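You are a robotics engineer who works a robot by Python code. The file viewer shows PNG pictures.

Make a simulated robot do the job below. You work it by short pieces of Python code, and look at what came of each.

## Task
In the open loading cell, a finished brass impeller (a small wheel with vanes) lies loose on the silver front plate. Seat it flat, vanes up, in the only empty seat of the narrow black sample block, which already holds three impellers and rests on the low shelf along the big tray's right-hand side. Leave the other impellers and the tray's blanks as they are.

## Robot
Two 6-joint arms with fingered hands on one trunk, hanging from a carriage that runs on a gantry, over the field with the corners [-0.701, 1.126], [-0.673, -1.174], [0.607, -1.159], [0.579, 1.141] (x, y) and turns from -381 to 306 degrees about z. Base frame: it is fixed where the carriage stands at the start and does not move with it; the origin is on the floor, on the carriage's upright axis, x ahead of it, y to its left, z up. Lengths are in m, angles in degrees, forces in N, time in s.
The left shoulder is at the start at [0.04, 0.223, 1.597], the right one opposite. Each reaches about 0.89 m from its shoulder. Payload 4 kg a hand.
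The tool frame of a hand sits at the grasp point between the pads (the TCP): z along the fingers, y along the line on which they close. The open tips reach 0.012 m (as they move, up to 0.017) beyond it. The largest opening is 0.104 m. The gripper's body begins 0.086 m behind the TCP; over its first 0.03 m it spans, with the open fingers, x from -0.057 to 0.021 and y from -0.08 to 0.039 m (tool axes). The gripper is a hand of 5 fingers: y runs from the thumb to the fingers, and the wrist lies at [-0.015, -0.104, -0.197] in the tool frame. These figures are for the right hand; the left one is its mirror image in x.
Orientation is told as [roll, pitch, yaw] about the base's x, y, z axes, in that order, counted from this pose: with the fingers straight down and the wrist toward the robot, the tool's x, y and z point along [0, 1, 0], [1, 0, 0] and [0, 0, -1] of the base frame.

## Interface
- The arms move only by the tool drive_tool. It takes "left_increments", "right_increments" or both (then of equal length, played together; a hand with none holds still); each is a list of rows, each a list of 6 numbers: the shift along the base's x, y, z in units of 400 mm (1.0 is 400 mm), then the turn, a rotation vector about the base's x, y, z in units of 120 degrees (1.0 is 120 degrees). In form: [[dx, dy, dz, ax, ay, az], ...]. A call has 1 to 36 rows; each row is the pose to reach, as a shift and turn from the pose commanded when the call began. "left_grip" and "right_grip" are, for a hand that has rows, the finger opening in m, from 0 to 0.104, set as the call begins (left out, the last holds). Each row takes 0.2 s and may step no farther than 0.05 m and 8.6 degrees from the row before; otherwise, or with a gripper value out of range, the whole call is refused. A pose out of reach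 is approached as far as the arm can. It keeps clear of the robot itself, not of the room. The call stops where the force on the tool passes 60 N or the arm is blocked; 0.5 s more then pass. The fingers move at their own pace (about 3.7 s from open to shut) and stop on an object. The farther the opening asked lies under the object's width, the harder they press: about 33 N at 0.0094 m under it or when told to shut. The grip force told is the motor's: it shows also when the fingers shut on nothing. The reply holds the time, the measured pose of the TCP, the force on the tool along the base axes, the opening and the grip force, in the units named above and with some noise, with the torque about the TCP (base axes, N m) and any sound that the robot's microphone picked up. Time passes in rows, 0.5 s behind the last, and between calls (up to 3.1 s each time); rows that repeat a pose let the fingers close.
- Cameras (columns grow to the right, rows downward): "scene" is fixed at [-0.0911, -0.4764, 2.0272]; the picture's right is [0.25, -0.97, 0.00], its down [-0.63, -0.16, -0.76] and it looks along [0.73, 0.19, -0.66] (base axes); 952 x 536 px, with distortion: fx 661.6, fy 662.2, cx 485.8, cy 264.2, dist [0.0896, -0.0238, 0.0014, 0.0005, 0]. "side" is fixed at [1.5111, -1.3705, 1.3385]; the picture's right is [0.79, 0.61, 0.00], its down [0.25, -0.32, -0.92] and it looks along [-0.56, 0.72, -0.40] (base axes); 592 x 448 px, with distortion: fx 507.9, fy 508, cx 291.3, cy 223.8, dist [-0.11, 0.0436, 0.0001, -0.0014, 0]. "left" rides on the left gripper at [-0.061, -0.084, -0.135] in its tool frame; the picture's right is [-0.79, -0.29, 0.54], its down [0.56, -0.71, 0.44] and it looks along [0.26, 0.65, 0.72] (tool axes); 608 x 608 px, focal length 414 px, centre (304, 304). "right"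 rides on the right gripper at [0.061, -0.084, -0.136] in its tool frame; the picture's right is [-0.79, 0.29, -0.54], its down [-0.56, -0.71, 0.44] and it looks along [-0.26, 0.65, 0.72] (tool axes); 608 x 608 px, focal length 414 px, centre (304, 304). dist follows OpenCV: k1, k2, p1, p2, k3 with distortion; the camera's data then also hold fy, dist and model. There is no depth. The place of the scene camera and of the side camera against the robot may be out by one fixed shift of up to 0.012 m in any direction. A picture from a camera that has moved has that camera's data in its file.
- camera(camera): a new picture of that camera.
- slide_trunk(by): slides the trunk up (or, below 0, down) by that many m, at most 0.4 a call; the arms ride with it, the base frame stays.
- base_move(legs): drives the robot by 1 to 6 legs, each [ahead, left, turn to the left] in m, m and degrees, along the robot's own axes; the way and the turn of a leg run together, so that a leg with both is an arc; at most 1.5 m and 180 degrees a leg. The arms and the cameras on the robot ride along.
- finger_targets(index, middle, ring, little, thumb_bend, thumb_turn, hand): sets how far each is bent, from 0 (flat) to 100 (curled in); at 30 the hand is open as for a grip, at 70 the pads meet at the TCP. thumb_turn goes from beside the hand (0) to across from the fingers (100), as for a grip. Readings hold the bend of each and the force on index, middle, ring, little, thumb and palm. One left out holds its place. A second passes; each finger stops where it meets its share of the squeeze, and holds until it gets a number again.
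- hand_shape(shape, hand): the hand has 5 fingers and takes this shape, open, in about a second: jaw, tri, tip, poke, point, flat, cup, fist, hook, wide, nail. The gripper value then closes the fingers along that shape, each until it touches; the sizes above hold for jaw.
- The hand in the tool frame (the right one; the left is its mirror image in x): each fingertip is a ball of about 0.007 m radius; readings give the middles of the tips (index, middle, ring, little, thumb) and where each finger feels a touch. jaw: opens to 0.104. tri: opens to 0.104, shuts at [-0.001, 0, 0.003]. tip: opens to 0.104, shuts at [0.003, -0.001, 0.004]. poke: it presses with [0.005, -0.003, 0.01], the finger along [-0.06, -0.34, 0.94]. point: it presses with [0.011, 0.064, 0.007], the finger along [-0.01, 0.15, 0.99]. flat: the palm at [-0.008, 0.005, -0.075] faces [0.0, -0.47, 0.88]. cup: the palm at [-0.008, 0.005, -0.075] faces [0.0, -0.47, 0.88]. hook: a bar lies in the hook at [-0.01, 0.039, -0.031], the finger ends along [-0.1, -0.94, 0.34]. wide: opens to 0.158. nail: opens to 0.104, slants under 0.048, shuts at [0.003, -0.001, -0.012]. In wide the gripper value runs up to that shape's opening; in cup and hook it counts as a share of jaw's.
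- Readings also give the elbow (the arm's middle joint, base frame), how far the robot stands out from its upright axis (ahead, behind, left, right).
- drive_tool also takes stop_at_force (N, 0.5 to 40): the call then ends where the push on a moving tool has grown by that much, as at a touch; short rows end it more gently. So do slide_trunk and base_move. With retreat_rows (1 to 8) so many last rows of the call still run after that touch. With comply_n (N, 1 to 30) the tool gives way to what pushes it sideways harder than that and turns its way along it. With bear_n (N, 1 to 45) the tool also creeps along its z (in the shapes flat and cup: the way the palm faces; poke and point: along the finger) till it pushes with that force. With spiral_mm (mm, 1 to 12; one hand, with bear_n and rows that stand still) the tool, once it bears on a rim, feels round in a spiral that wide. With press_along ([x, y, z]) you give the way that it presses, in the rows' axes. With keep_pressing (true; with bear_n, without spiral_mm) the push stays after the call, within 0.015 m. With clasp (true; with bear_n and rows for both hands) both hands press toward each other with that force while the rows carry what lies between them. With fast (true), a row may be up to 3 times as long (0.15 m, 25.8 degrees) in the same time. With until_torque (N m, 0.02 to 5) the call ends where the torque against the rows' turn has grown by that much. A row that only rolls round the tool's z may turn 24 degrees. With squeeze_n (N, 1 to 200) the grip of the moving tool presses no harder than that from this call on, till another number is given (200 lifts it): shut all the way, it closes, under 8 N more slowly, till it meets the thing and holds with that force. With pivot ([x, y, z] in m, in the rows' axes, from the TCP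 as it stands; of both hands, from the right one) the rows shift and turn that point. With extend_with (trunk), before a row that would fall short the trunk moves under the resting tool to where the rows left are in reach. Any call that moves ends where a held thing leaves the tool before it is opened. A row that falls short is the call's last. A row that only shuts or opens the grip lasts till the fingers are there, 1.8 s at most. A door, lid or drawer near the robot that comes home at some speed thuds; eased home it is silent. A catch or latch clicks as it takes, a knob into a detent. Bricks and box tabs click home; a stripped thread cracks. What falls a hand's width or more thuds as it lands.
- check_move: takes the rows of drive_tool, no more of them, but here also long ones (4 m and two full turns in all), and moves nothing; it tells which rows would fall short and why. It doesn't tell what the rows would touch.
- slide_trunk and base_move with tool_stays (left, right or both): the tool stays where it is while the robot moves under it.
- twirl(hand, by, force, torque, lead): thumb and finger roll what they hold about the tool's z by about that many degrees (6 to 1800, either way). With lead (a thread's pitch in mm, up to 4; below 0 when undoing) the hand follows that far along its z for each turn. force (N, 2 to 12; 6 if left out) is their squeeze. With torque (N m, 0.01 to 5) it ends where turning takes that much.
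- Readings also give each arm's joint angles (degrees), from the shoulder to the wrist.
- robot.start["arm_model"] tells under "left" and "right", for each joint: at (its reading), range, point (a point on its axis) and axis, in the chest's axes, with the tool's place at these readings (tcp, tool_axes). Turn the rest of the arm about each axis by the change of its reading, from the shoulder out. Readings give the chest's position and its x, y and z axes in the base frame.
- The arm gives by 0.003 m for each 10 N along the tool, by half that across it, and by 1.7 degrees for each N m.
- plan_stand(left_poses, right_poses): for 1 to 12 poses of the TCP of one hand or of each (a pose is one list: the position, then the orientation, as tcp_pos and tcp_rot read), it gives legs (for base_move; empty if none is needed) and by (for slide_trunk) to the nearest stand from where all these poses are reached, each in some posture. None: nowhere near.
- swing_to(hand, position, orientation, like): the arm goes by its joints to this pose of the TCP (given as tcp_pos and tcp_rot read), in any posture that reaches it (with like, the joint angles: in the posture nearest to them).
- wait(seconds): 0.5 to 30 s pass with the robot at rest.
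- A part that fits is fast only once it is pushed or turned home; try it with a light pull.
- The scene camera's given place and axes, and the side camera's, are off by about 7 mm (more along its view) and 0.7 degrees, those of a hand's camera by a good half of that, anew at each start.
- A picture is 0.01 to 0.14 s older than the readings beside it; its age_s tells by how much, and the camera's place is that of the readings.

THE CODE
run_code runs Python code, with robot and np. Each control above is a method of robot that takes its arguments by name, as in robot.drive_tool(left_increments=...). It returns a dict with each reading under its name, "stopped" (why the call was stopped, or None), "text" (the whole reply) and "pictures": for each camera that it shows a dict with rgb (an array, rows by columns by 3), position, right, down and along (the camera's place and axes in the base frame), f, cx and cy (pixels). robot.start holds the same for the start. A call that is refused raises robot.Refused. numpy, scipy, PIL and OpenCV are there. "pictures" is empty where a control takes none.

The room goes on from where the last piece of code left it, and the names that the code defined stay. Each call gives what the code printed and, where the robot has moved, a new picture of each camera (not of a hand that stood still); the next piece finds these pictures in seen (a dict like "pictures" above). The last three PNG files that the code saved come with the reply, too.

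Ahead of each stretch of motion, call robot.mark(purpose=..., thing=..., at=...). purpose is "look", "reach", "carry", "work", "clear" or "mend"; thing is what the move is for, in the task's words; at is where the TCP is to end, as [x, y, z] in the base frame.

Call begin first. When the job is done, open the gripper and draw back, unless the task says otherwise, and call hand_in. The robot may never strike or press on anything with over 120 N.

Request:
begin()

```text
The code runs in /workdir/runs/start0.
clock: 0.0
left_tcp_pos: [0.5922, 0.4247, 1.1314]
left_tcp_rot: [0.0, 0.0, 0.2]
left_contact_force: [0.4, -0.6, 0.4]
left_wrist_torque: [0.01, -0.01, 0.03]
left_width: 0.1036
left_grasp_force: 0.1
left_shape: jaw
left_bend: [30.0, 30.0, 30.0, 30.0, 30.0, 98.0]
left_finger forces: [0.0, 0.1, 0.0, 0.0, 0.0, 0.0]
left_fingertips: [[-0.0106, 0.0583, 0.0028], [0.0098, 0.0588, 0.0036], [0.0309, 0.0591, 0.0004], [0.0546, 0.0547, -0.018], [-0.0001, -0.0598, 0.0018]]
left_joint angles: [21.1, 20.6, 0.0, 78.0, 22.4, -62.9, -4.7]
left_elbow: [0.185, 0.3459, 1.3116]
right_tcp_pos: [0.3238, -0.4489, 1.1315]
right_tcp_rot: [0.1, 0.0, 0.0]
right_contact_force: [-1.1, -0.5, -0.1]
right_wrist_torque: [-0.02, 0.0, -0.02]
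right_width: 0.1038
right_grasp_force: 0.2
right_shape: jaw
right_bend: [30.0, 30.0, 30.0, 30.0, 30.0, 98.0]
right_finger forces: [0.0, 0.1, 0.0, 0.0, 0.0, 0.1]
right_fingertips: [[0.011, 0.0583, 0.0031], [-0.01, 0.0587, 0.0038], [-0.0309, 0.0591, -0.0003], [-0.0548, 0.0553, -0.018], [0.0004, -0.0591, 0.0012]]
right_joint angles: [-50.5, 67.9, 0.0, 117.0, 4.9, -28.0, 63.5]
right_elbow: [-0.0406, -0.5393, 1.4912]
trunk travel left (down, up): [-0.77, 0.03]
robot x, y, heading: [0.001, -0.0004, -0.1]
stands out: [0.668, 0.113, 0.487, 0.619]
chest position: [-0.0004, -0.0008, 1.5963]
chest axes: [[1.0, 0.0, 0.0], [0.0, 1.0, 0.0], [0.0, 0.0, 1.0]]
at 0 s; pictures: scene, right, left, side
```

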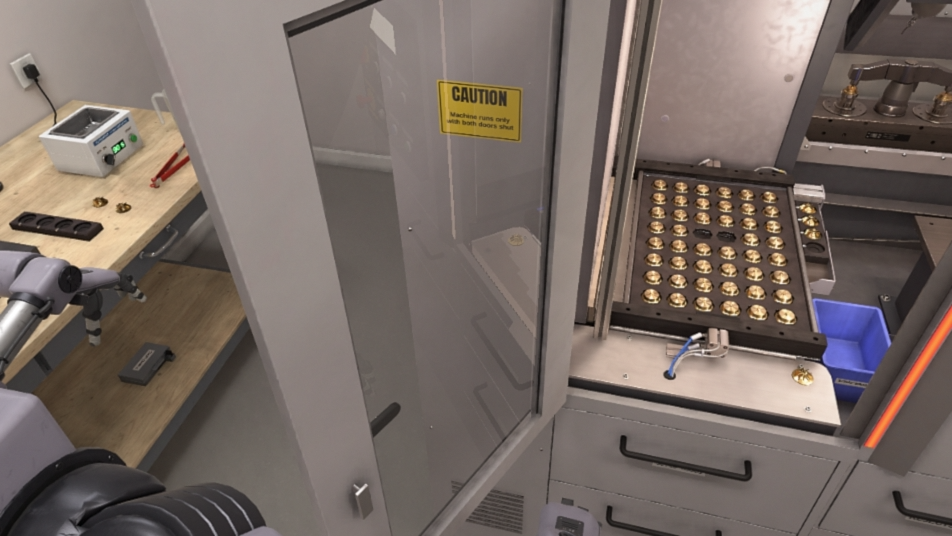

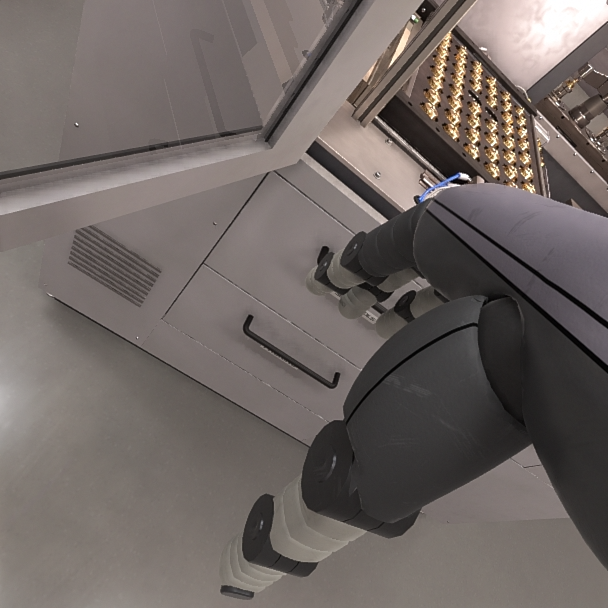

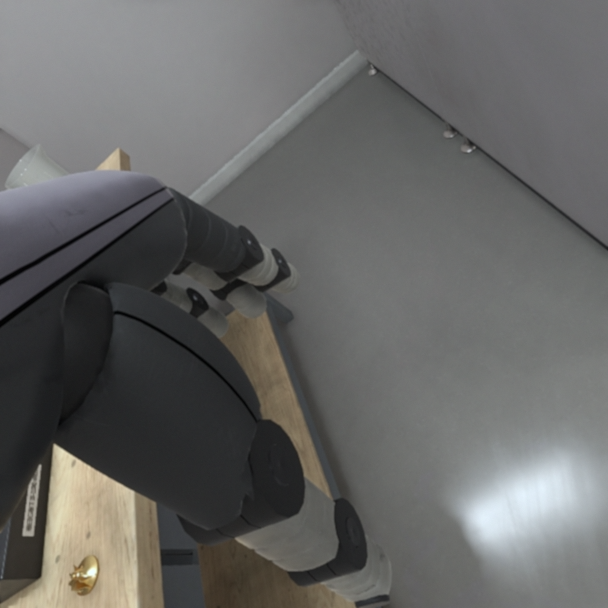

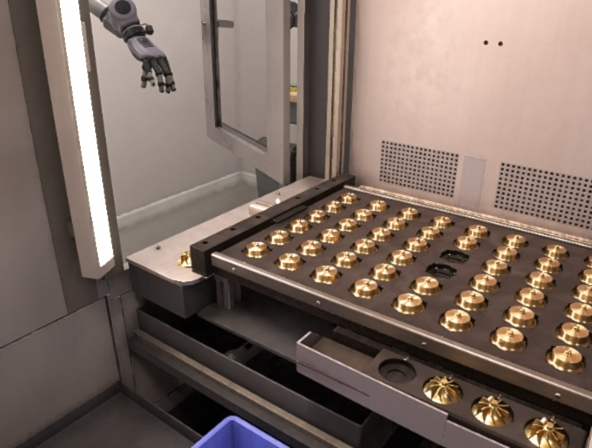

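```python
from PIL import Image
import cv2, json
S=robot.start
print(S.keys())
P=S['pictures']
for k,v in P.items():
    print(k,{a:(b if a!='rgb' else b.shape) for a,b in v.items()})
print(S['arm_model'])
def crop(p,box,sc,name):
    im=Image.fromarray(p['rgb']).crop(box); im=im.resize((im.width*sc,im.height*sc),Image.BICUBIC); im.save(name)
crop(P['scene'],(740,170,900,440),5,'a.png')
crop(P['side'],(280,300,592,448),4,'b.png')
crop(P['side'],(120,200,280,330),7,'c.png')
```

```text
dict_keys(['stopped', 'text', 'clock', 'left_tcp_pos', 'left_tcp_rot', 'left_contact_force', 'left_wrist_torque', 'left_width', 'left_grasp_force', 'left_shape', 'left_bend', 'left_finger forces', 'left_fingertips', 'left_joint angles', 'left_elbow', 'right_tcp_pos', 'right_tcp_rot', 'right_contact_force', 'right_wrist_torque', 'right_width', 'right_grasp_force', 'right_shape', 'right_bend', 'right_finger forces', 'right_fingertips', 'right_joint angles', 'right_elbow', 'trunk travel left (down, up)', 'robot x, y, heading', 'stands out', 'chest position', 'chest axes', 'pictures', 'arm_model'])
scene {'position': array([-0.0911, -0.4764,  2.0272]), 'right': array([ 0.2513, -0.9679,  0.    ]), 'down': array([-0.6344, -0.1647, -0.7552]), 'along': array([ 0.731 ,  0.1898, -0.6555]), 'f': 661.6, 'cx': 485.8, 'cy': 264.2, 'fy': 662.2, 'dist': array([ 0.0896, -0.0238,  0.0014,  0.0005,  0.    ]), 'model': 'radial', 'age_s': 0.049, 'rgb': (536, 952, 3)}
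right {'position': array([ 0.2413, -0.3882,  1.2666]), 'right': array([ 0.289 , -0.7889,  0.5422]), 'down': array([-0.7064, -0.558 , -0.4354]), 'along': array([ 0.646 , -0.2572, -0.7186]), 'f': 414.3, 'cx': 304.0, 'cy': 304.0, 'age_s': 0.023, 'rgb': (608, 608, 3)}
left {'position': array([0.509 , 0.3632, 1.2674]), 'right': array([-0.2879, -0.7886, -0.5434]), 'down': array([-0.7063,  0.5579, -0.4356]), 'along': array([ 0.6467,  0.2584, -0.7177]), 'f': 414.3, 'cx': 304.0, 'cy': 304.0, 'age_s': 0.025, 'rgb': (608, 608, 3)}
side {'position': array([ 1.5111, -1.3705,  1.3385]), 'right': array([0.792 , 0.6106, 0.    ]), 'down': array([ 0.2462, -0.3194, -0.9151]), 'along': array([-0.5587,  0.7247, -0.4033]), 'f': 507.9, 'cx': 291.3, 'cy': 223.8, 'fy': 508.0, 'dist': array([-1.10e-01,  4.36e-02,  1.00e-04, -1.40e-03,  0.00e+00]), 'model': 'radial', 'age_s': 0.094, 'rgb': (448, 592, 3)}
{'left': {'at': [21.12, 20.65, 0.0, 78.0, 22.36, -62.92, -4.65], 'range': [[-66.0, 170.0], [-23.0, 147.0], [0.0, 0.0], [2.0, 144.0], [-164.0, 164.0], [-115.0, 115.0], [-172.0, 172.0]], 'point': [[0.04, 0.1524, 0.0], [0.04, 0.223, 0.0], [0.0748, 0.2594, -0.0901], [0.1843, 0.3443, -0.2895], [0.2855, 0.362, -0.3007], [0.4878, 0.4398, -0.2679], [0.5209, 0.4398, -0.3118]], 'axis': [[0.0, -1.0, 0.0], [0.9328, 0.0, 0.3604], [0.0, 0.0, 0.0], [0.1271, -0.9358, -0.3289], [-0.9826, -0.0733, -0.1709], [0.0658, -0.9966, 0.0491], [-0.6022, -0.0004, 0.7983]], 'slides': [False, False, False, False, False, False, False], 'tcp': [0.5923, 0.4248, -0.465], 'tool_axes': [[-0.0011, 1.0, -0.0003], [1.0, 0.0011, 0.0005], [0.0005, -0.0003, -1.0]]}, 'right': {'at': [-50.54, 67.88, 0.0, 117.04, 4.89, -28.04, 63.55], 'range': [[-66.0, 170.0], [-23.0, 147.0], [0.0, 0.0], [2.0, 144.0], [-164.0, 164.0], [-115.0, 115.0], [-172.0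, 172.0]], 'point': [[0.04, -0.1523, 0.0], [0.04, -0.223, 0.0], [0.01, -0.3186, -0.0247], [-0.0408, -0.5418, -0.1057], [0.0291, -0.5251, -0.18], [0.2205, -0.4646, -0.2679], [0.2536, -0.4645, -0.3118]], 'axis': [[0.0, -1.0, 0.0], [-0.6356, 0.0, 0.772], [0.0, 0.0, 0.0], [0.7152, -0.3765, 0.5888], [0.6982, 0.4212, -0.5789], [0.7152, -0.4455, 0.5385], [0.6017, 0.0004, -0.7987]], 'slides': [False, False, False, False, False, False, False], 'tcp': [0.3249, -0.4495, -0.4651], 'tool_axes': [[-0.0002, 1.0, 0.0003], [1.0, 0.0002, -0.0002], [-0.0002, 0.0003, -1.0]]}}
at 0 s; pictures: a.png, b.png, c.png
```

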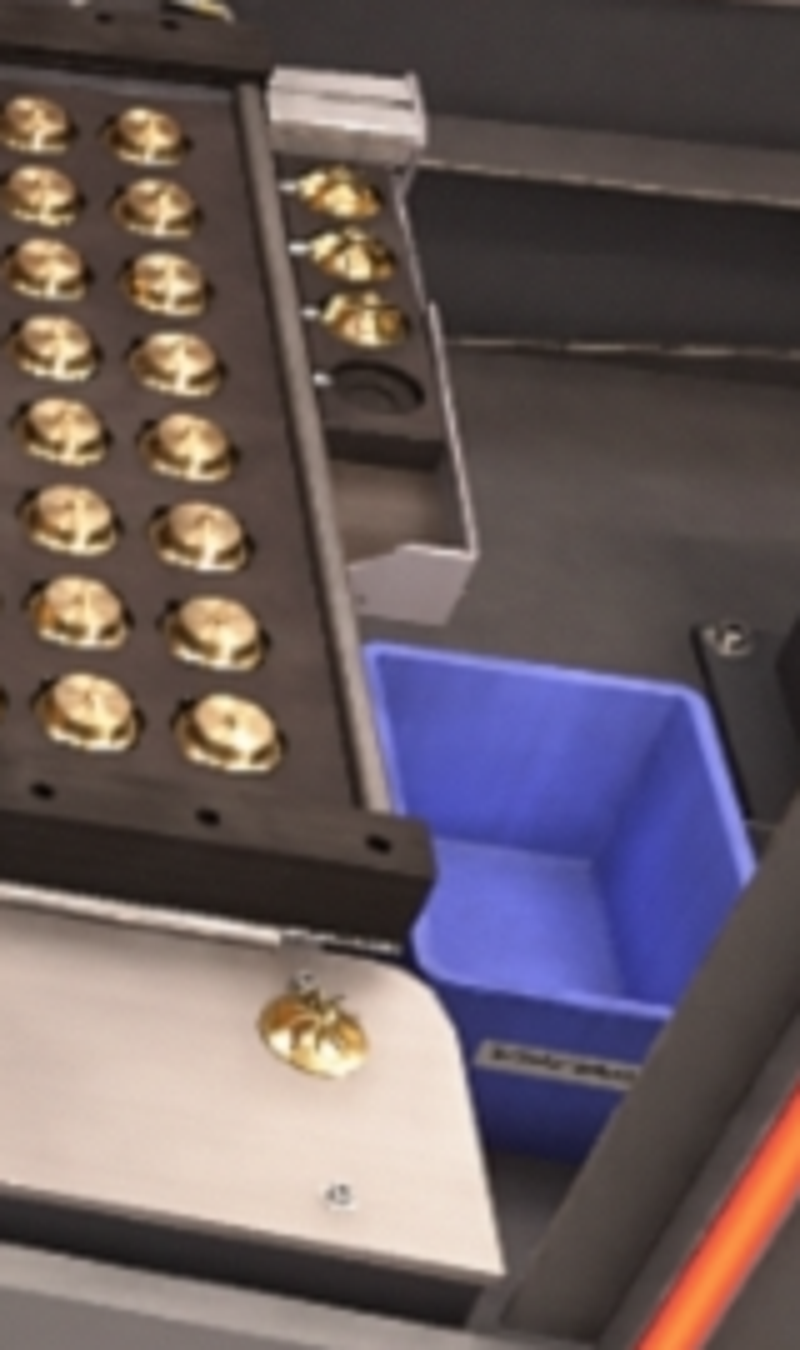

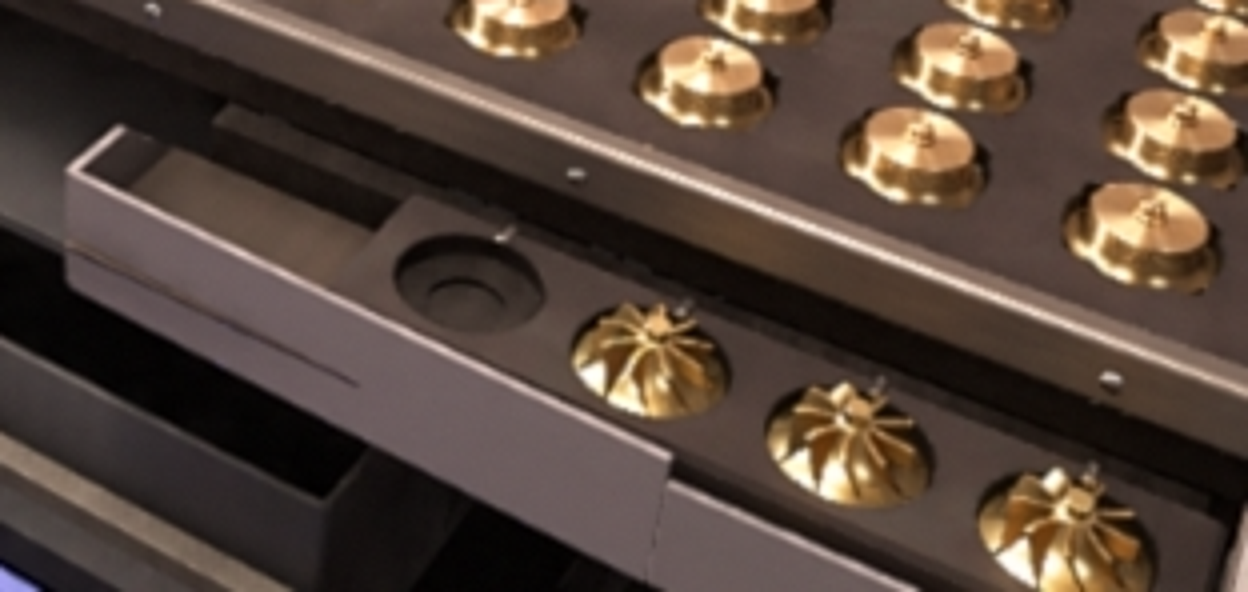

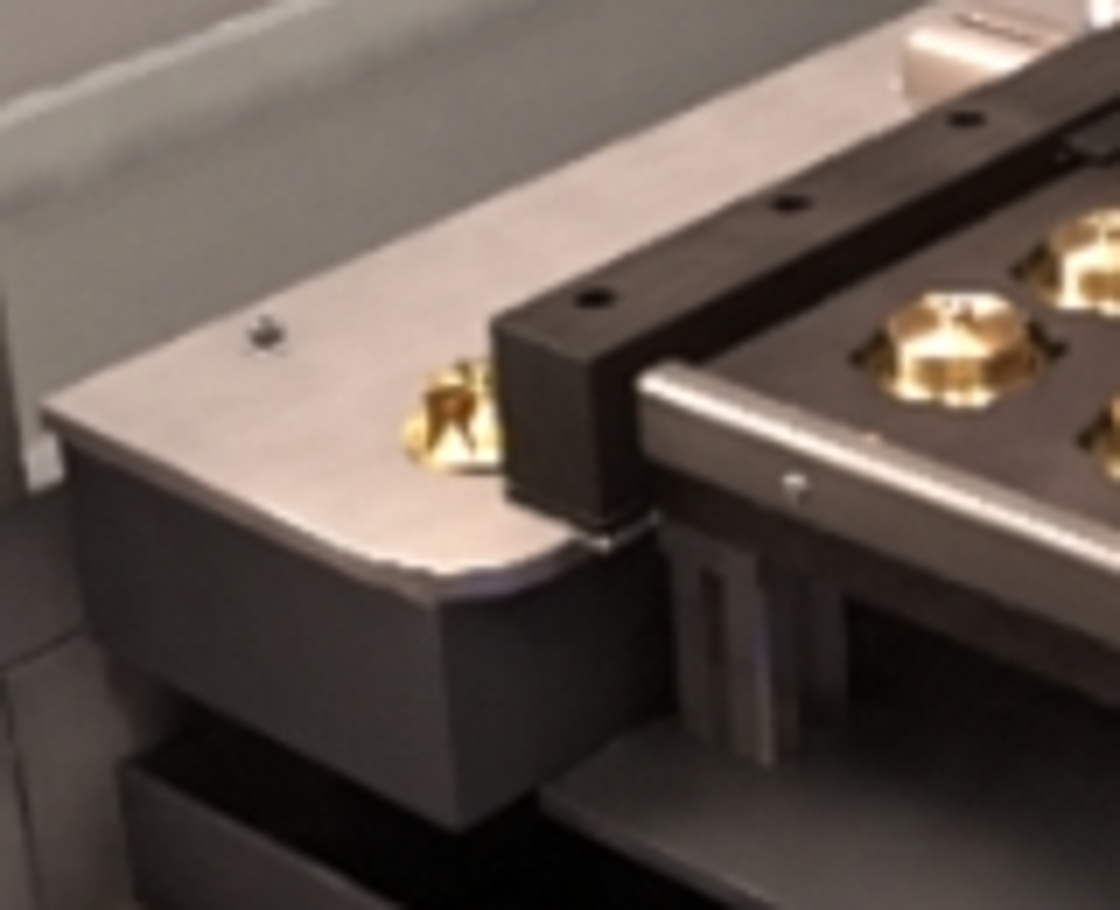

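```python
def Kd(p):
    K=np.array([[p['f'],0,p['cx']],[0,p.get('fy',p['f']),p['cy']],[0,0,1.]]); d=np.array(p.get('dist',np.zeros(5)),float); return K,d
def Rm(p): return np.array([p['right'],p['down'],p['along']],float)
def ray(p,uv):
    K,d=Kd(p); x=cv2.undistortPointsIter(np.array([[uv]],float),K,d,None,None,(3,100,1e-10))[0,0]
    v=Rm(p).T@np.array([x[0],x[1],1]); return np.array(p['position'],float),v/np.linalg.norm(v)
def proj(p,X):
    K,d=Kd(p); X=np.atleast_2d(X).astype(float); c=(X-p['position'])@Rm(p).T
    return cv2.projectPoints(c,np.zeros(3),np.zeros(3),K,d)[0][:,0]
def tri(*obs):
    A=np.zeros((3,3));b=np.zeros(3);rs=[ray(p,uv) for p,uv in obs]
    for o,v in rs:
        M=np.eye(3)-np.outer(v,v);A+=M;b+=M@o
    X=np.linalg.solve(A,b); return X,[np.linalg.norm(np.cross(X-o,v)) for o,v in rs]
def onz(p,uv,z):
    o,v=ray(p,uv); return o+v*(z-o[2])/v[2]
def avg(cam,n=8):
    ps=[robot.camera(camera=cam)['pictures'][cam] for _ in range(n)]
    p=dict(ps[-1]); p['rgb']=np.mean([q['rgb'] for q in ps],0).round().astype(np.uint8); return p
np.set_printoptions(precision=4,suppress=True)
sc=avg('scene');sd=avg('side');r0=avg('right')
pts={'seat':((740+376/5,170+386/5),(280+469/4,300+282/4)),
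'imp3':((740+365/5,170+322/5),(280+650/4,300+365/4)),
'imp2':((740+352/5,170+258/5),(280+850/4,300+447/4)),
'screw':((740+339/5,170+1194/5),(120+265/7,200+332/7)),
'platecorner':((740+503/5,170+1274/5),(120+42/7,200+405/7)),
'hole1':((740+378/5,170+843/5),(120+594/7,200+297/7)),
'hole2':((740+208/5,170+817/5),(120+789/7,200+203/7)),
'hole3':((740+42/5,170+790/5),(120+965/7,200+119/7)),
'shelfcorner':((740+474/5,170+553/5),(280+70/4,300+168/4)),
'loose':((740+314/5,170+1036/5),(120+470/7,200+435/7)),
}
for k,(a,b) in pts.items():
    a=np.array(a)-.5;b=np.array(b)-.5
    print(k,*tri((sc,a),(sd,b)))
crop(sc,(775,350,835,400),18,'a.png')
crop(sd,(360,340,520,440),8,'b.png')
crop(sc,(476,0,952,536),2,'c.png')
```

```text
seat [ 1.3398 -0.9417  0.972 ] [np.float64(0.01084389935477759), np.float64(0.010843899354777668)]
imp3 [ 1.3933 -0.9418  0.9706] [np.float64(0.010707744697948133), np.float64(0.010707744697947929)]
imp2 [ 1.4468 -0.9402  0.9707] [np.float64(0.010727801948086306), np.float64(0.010727801948086304)]
screw [ 0.8503 -0.8843  0.949 ] [np.float64(0.006823785067080325), np.float64(0.006823785067080362)]
platecorner [ 0.8323 -0.9398  0.9449] [np.float64(0.005645926233793137), np.float64(0.005645926233793225)]
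hole1 [ 0.9886 -0.8968  1.0056] [np.float64(0.007919210408800175), np.float64(0.007919210408800661)]
hole2 [ 0.9858 -0.8326  1.0048] [np.float64(0.008301626272156781), np.float64(0.008301626272156923)]
hole3 [ 0.9837 -0.7684  1.0043] [np.float64(0.008742869528190948), np.float64(0.008742869528191073)]
shelfcorner [ 1.2227 -0.971   0.974 ] [np.float64(0.009725012190936968), np.float64(0.009725012190937085)]
loose [ 0.93   -0.885   0.9477] [np.float64(0.009093593829115865), np.float64(0.009093593829115827)]
at 0 s; pictures: a.png, b.png, c.png
```

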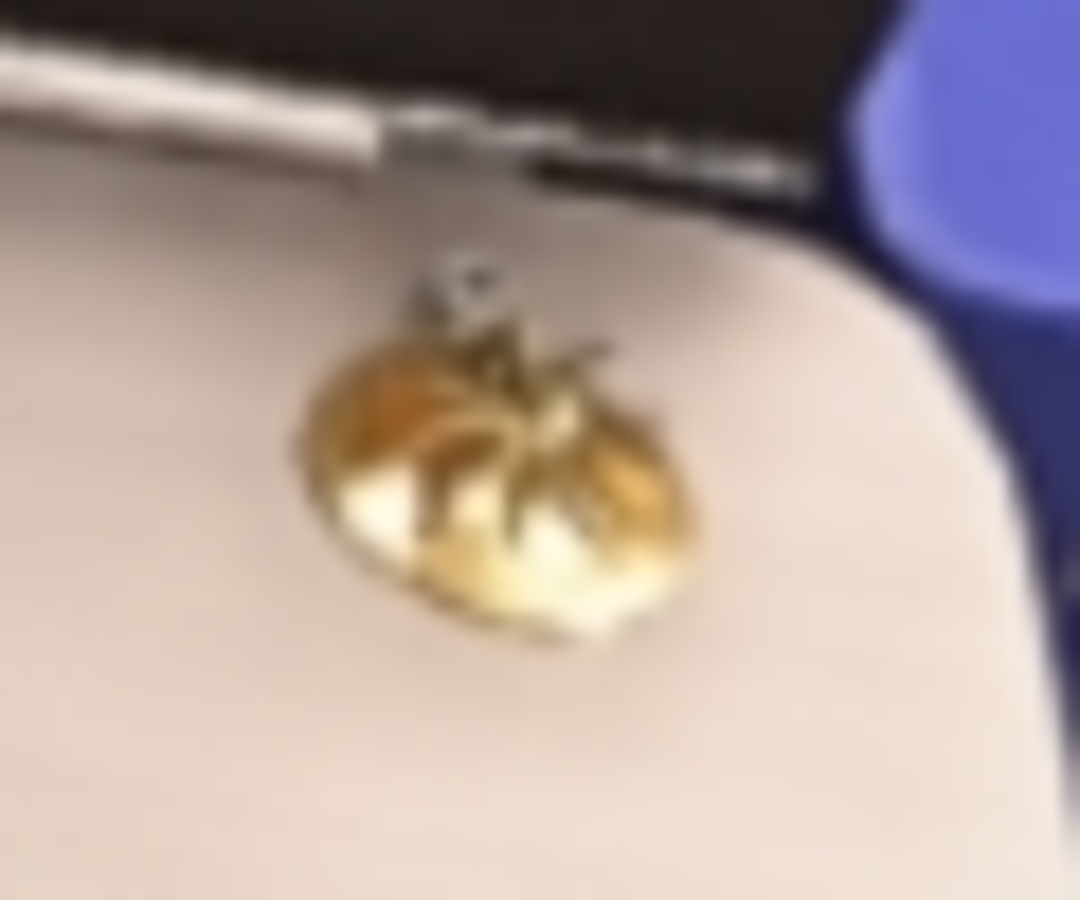

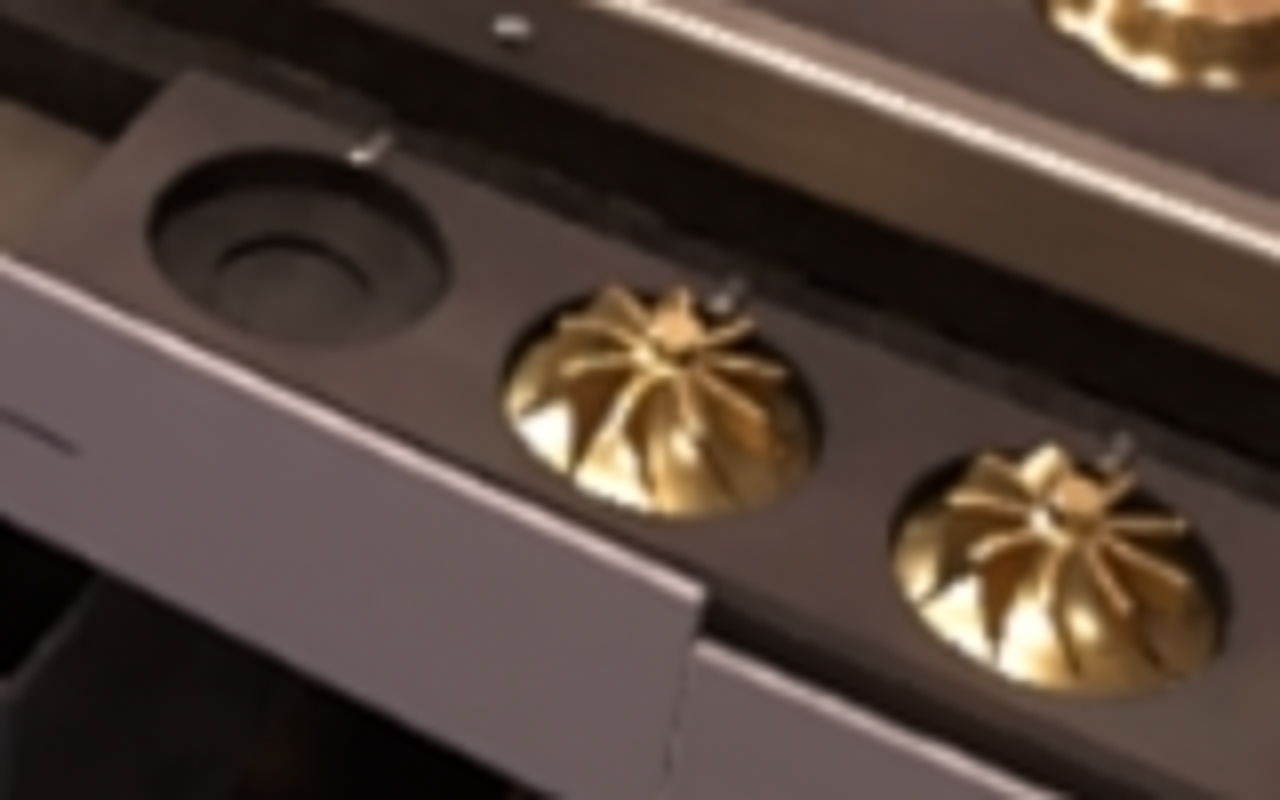

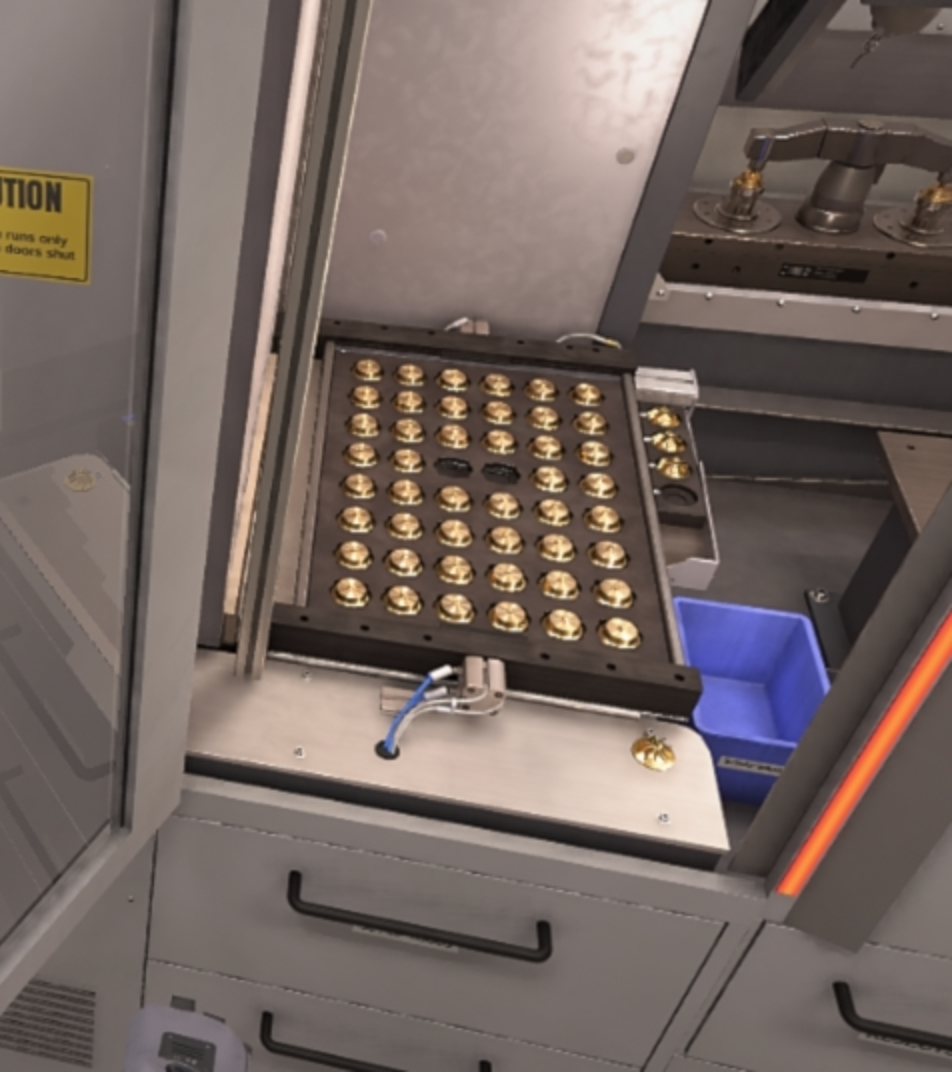

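```python
l0=avg('left')
crop(sd,(0,0,592,448),3,'a.png')
crop(r0,(300,0,608,240),5,'b.png')
crop(sc,(0,0,640,536),2,'c.png')
```

```text
at 0 s; pictures: a.png, b.png, c.png
```

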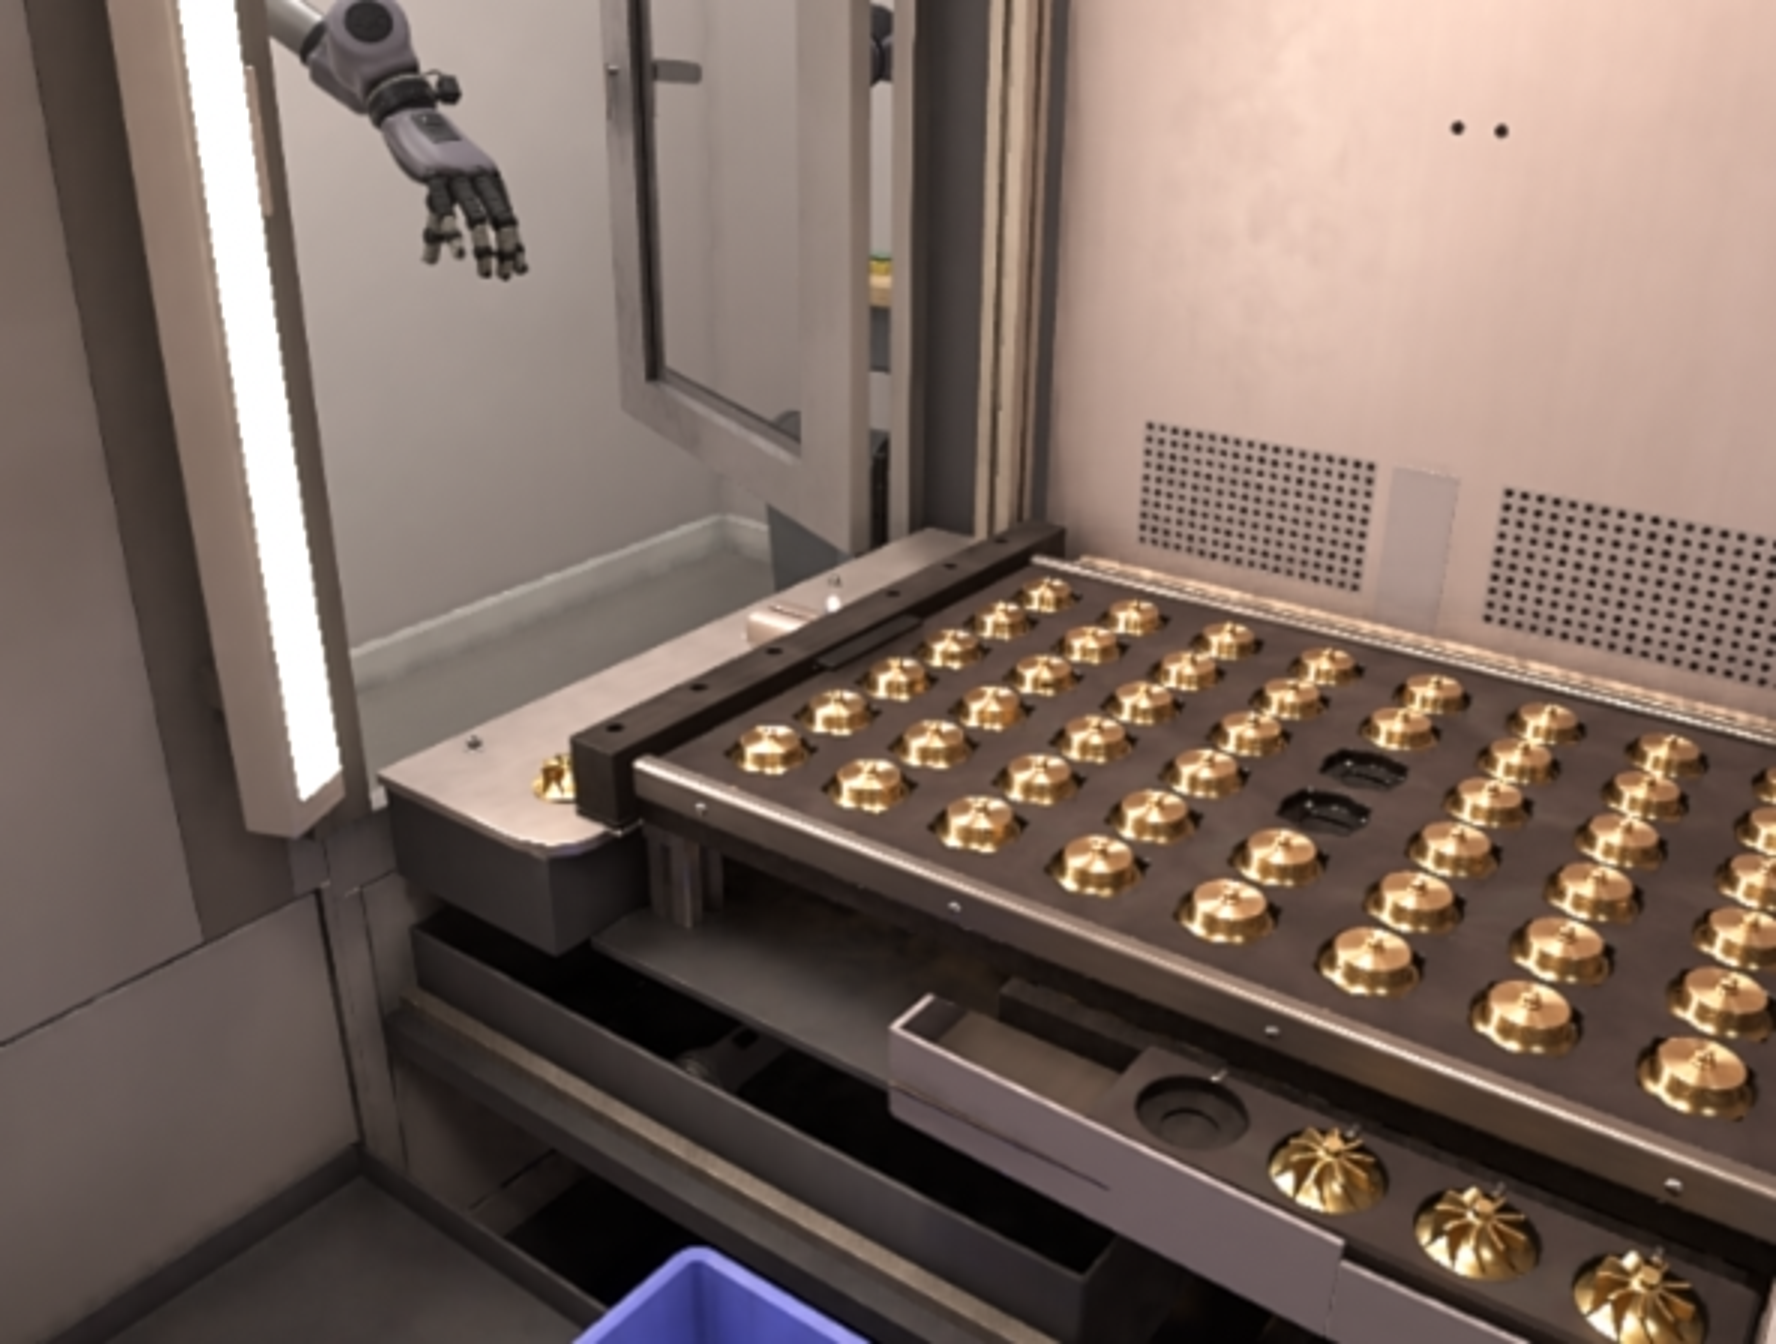

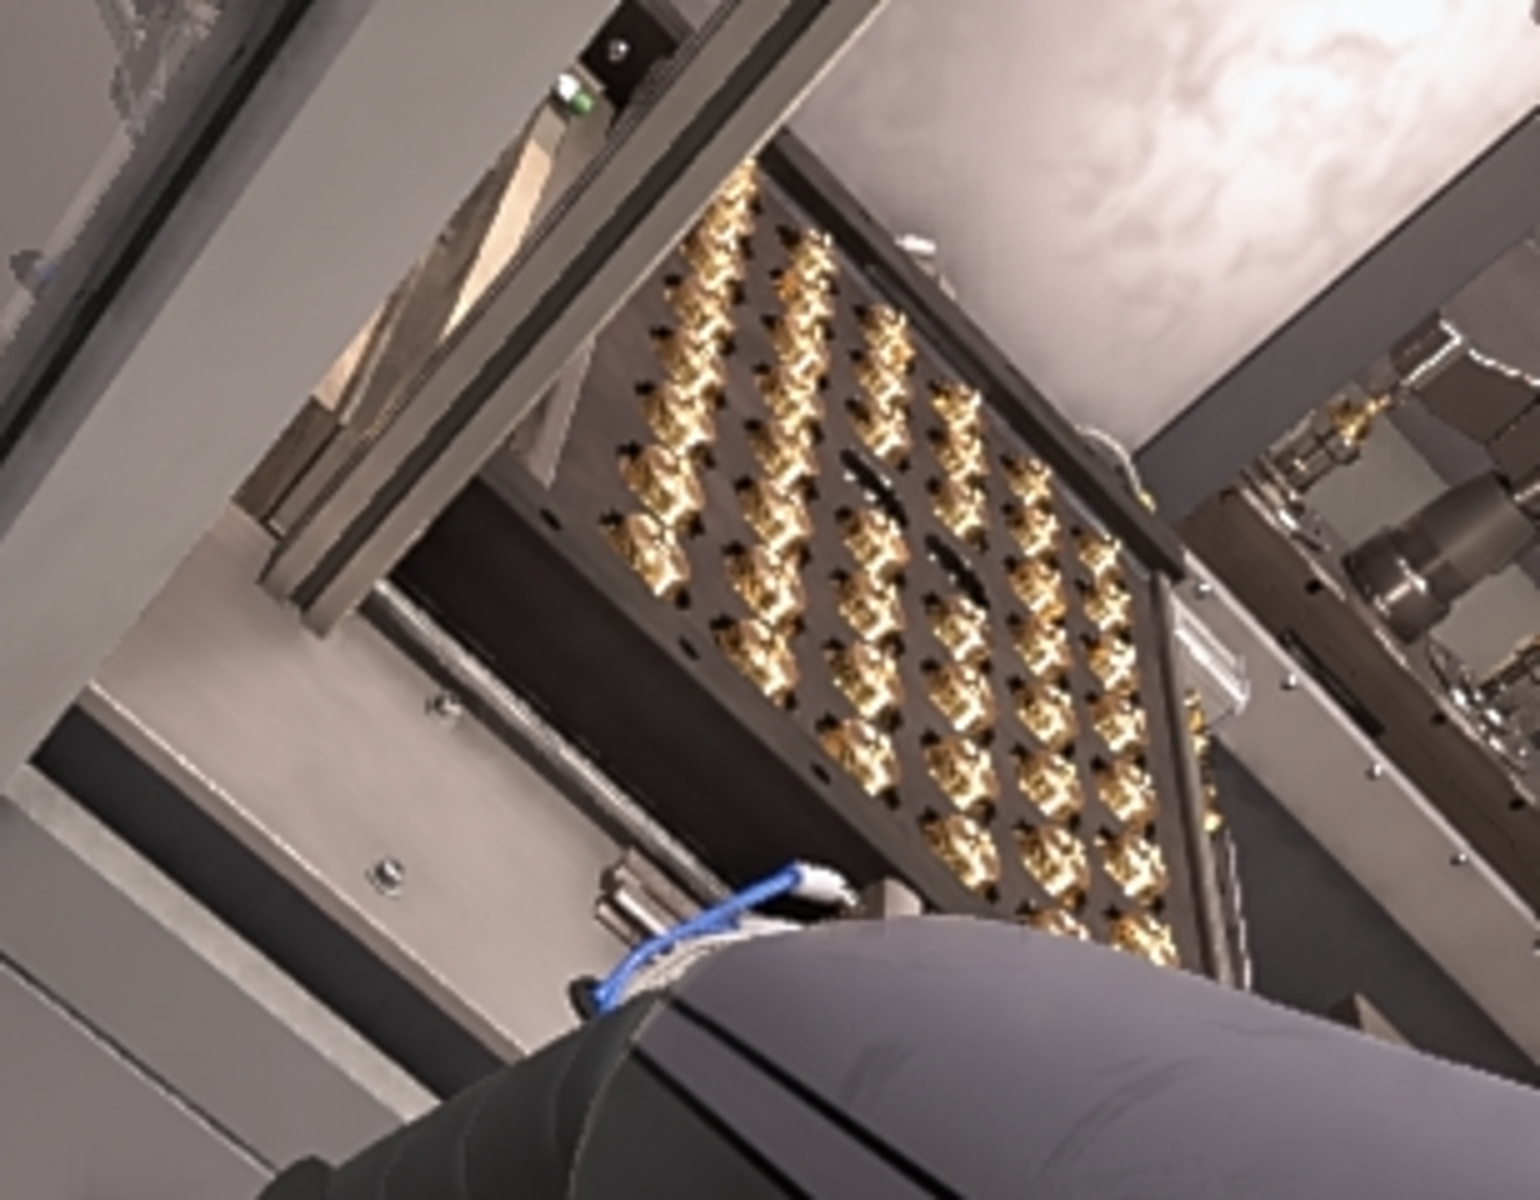

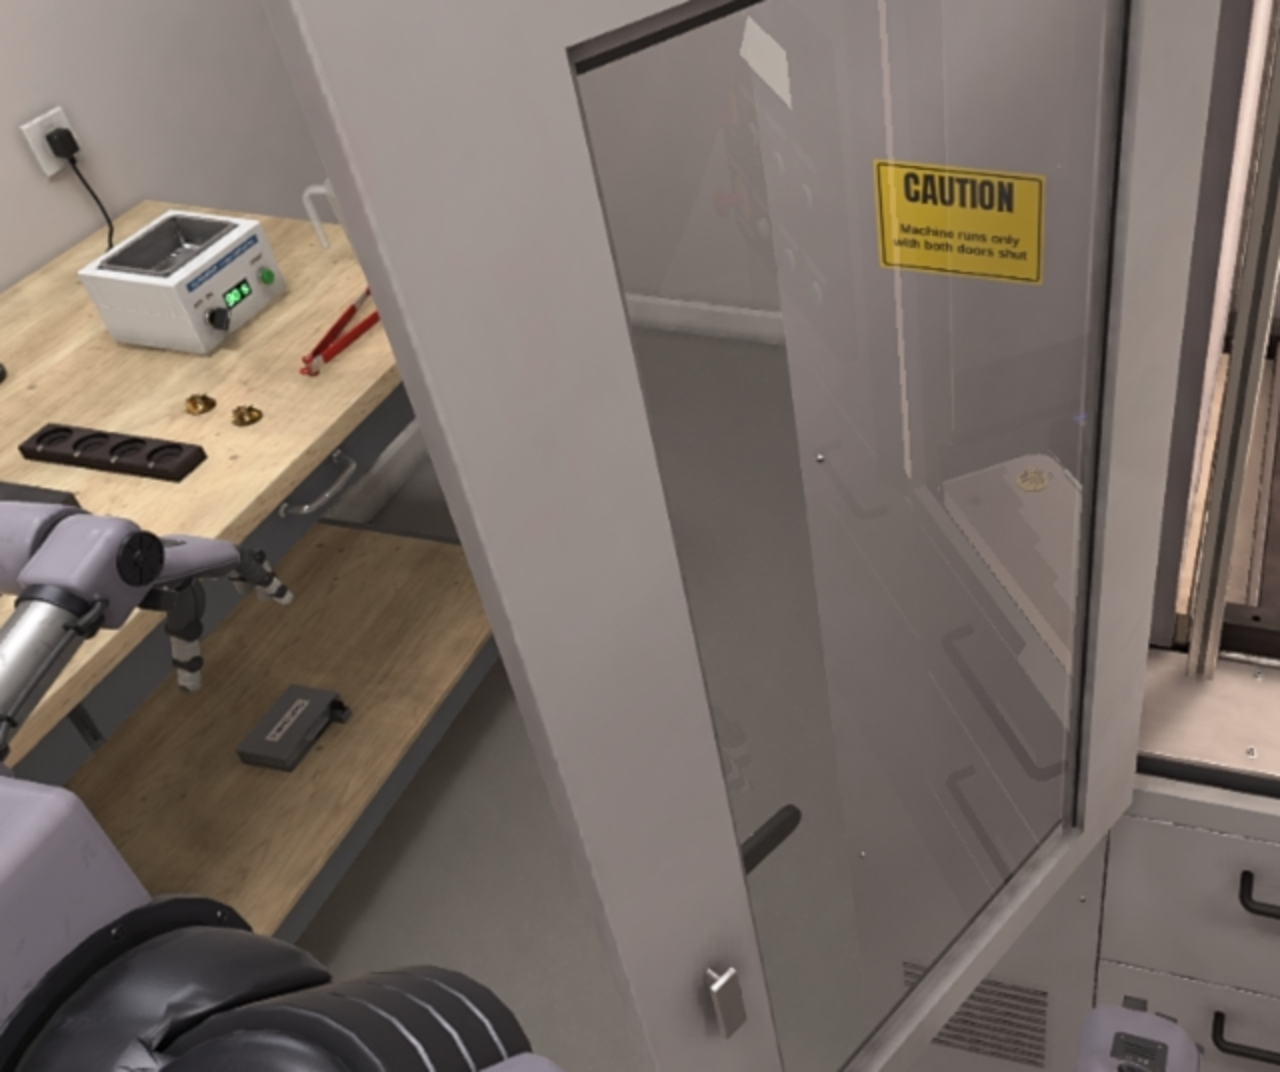

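```python
from scipy.optimize import least_squares
from scipy.spatial.transform import Rotation as Rot
def s5(x,y): return np.array([740+x/5-.5,170+y/5-.5])
def s2(x,y): return np.array([476+x/2-.5,y/2-.5])
def s2l(x,y): return np.array([x/2-.5,y/2-.5])
def d3(x,y): return np.array([x/3-.5,y/3-.5])
def d4(x,y): return np.array([280+x/4-.5,300+y/4-.5])
def d7(x,y): return np.array([120+x/7-.5,200+y/7-.5])
def r5(x,y): return np.array([300+x/5-.5,y/5-.5])
OBS={'seat':{'sc':s5(376,386),'sd':d4(469,282)},
'screw':{'sc':s5(339,1194),'sd':d7(265,332)},
'pc':{'sc':s5(503,1274),'sd':d7(42,405)},
'h1':{'sc':s5(378,843),'sd':d7(594,297)},
'h2':{'sc':s5(208,817),'sd':d7(789,203)},
'h3':{'sc':s5(42,790),'sd':d7(965,119)},
'h4':{'sc':s2(427,637),'sd':d3(892,594),'r0':r5(821,772)},
'h5':{'sc':s2(365,627),'sd':d3(949,567),'r0':r5(688,649)},
'h6':{'sc':s2(303,618),'sd':d3(1001,541),'r0':r5(550,519)},
'screwL':{'sc':s2(299,752),'sd':d3(835,580),'r0':r5(387,870)},
'screwLB':{'sc':s2(307,675),'r0':r5(444,704)},
'shelfc':{'sc':s5(474,553),'sd':d4(70,168)},
'e1':{'sc':s2(453,466),'sd':d3(1364,769),'r0':r5(875,489)},
'e2':{'sc':s2(501,473),'sd':d3(1324,811),'r0':r5(957,571)},
'doorin':{'sc':s2l(1082,829),'sd':d3(801,459),'r0':np.array([272,148.])},
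}
def tipw(S,h):
    R=toolR(S[h+'_tcp_rot']); return np.array(S[h+'_tcp_pos'])+np.array(S[h+'_fingertips'])@R.T
R0=np.array([[0,1,0],[1,0,0],[0,0,-1.]]).T
def toolR(rpy): return Rot.from_euler('xyz',rpy,degrees=True).as_matrix()@R0
def rpy_of(R): return Rot.from_matrix(R@R0.T).as_euler('xyz',degrees=True)
tr=tipw(S,'right');tl=tipw(S,'left')
KN=[('sd',tr[0],d3(522,269)),('sd',tr[1],d3(506,273)),('sd',tr[2],d3(485,271)),('sd',tr[3],d3(459,252)),('sd',tr[4],d3(429,258)),('sc',tl[4],s2l(189,683)),('sc',tl[0],s2l(285,597))]
cams={'sc':sc,'sd':sd,'r0':r0}
for c,X,uv in KN: print(c,proj(cams[c],X)[0]-uv)
def adj(p,d):
    q=dict(p);R=Rot.from_rotvec(d[3:]).as_matrix();q['position']=p['position']+d[:3]
    for k in('right','down','along'):q[k]=R@p[k]
    return q
names=list(OBS);cn=list(cams)
X0=np.array([tri(*[(cams[c],uv) for c,uv in OBS[n].items()])[0] for n in names])
def res(x):
    cc={c:adj(cams[c],x[6*i:6*i+6]) for i,c in enumerate(cn)};X=dict(zip(names,x[18:].reshape(-1,3)));r=[]
    for i,c in enumerate(cn):
        k=0.5 if c=='r0' else 1
        r+=list(x[6*i:6*i+3]/(0.007*k))+list(x[6*i+3:6*i+6]/np.radians(.5*k))
    for n in names:
        for c,uv in OBS[n].items(): r+=list((proj(cc[c],X[n])[0]-uv)/.5)
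    for c,Xk,uv in KN: r+=list((proj(cc[c],Xk)[0]-uv)/1.5)
    z=np.array([X['h%d'%i][2] for i in range(1,7)]);r+=list((z-z.mean())/.0005)
    z=np.array([X[i][2] for i in('screw','screwL','screwLB')]);r+=list((z-z.mean())/.0005)
    return np.array(r)
o=least_squares(res,np.r_[np.zeros(18),X0.ravel()])
print(o.cost,o.x[:18].reshape(3,6))
C={c:adj(cams[c],o.x[6*i:6*i+6]) for i,c in enumerate(cn)}
for n,X in zip(names,o.x[18:].reshape(-1,3)):print(n,X)
print('loose',tri((C['sc'],s5(314,1040)),(C['sd'],d7(470,437))))
print('latch',tri((C['sc'],s2l(722,975)),(C['sd'],d3(612,69))))
print('handle end',tri((C['sc'],s2l(795,812)),(C['sd'],d3(700,72))))
print('door bottom hinge',tri((C['sc'],s2l(1131,802)),(C['sd'],d3(851,556)),(C['r0'],(298,162))))
```

```text
sd [ 0.7143 -3.5904]
sd [ 0.2502 -3.666 ]
sd [ 1.2012 -3.4981]
sd [ 1.3104 -2.786 ]
sd [ 2.3769 -3.421 ]
sc [-8.6912 -1.3635]
sc [-7.5995 -1.5656]
23.433191612008873 [[-0.0134 -0.0002  0.005   0.0095  0.0032 -0.0069]
 [-0.0001  0.0019  0.0132  0.0006 -0.0041 -0.0017]
 [ 0.0035  0.0007 -0.0007  0.0049  0.0086  0.0006]]
seat [ 1.3313 -0.9359  0.9699]
screw [ 0.833  -0.8748  0.9494]
pc [ 0.8137 -0.9304  0.9448]
h1 [ 0.9726 -0.888   1.006 ]
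h2 [ 0.9715 -0.8241  1.0059]
h3 [ 0.9709 -0.7603  1.0059]
h4 [ 0.9692 -0.6431  1.006 ]
h5 [ 0.9686 -0.5788  1.0059]
h6 [ 0.9672 -0.5137  1.0061]
screwL [ 0.8285 -0.527   0.9495]
screwLB [ 0.9392 -0.5259  0.9496]
shelfc [ 1.2106 -0.9639  0.9717]
e1 [ 1.2927 -0.6699  0.9942]
e2 [ 1.2934 -0.7255  0.994 ]
doorin [ 0.6674 -0.3789  0.9784]
loose (array([ 0.913 , -0.8757,  0.9464]), [np.float64(0.0014236419391964227), np.float64(0.0014236419391963557)])
latch (array([ 0.2811, -0.2143,  1.2952]), [np.float64(0.0005506904193313468), np.float64(0.0005506904193314462)])
handle end (array([ 0.4061, -0.2148,  1.294 ]), [np.float64(0.0012135412112660425), np.float64(0.0012135412112661678)])
door bottom hinge (array([ 0.7566, -0.417 ,  0.9226]), [np.float64(0.0015373190298633825), np.float64(0.0012900178544718716), np.float64(0.002166446609039179)])
at 0 s; pictures: none, as the robot has not moved
```

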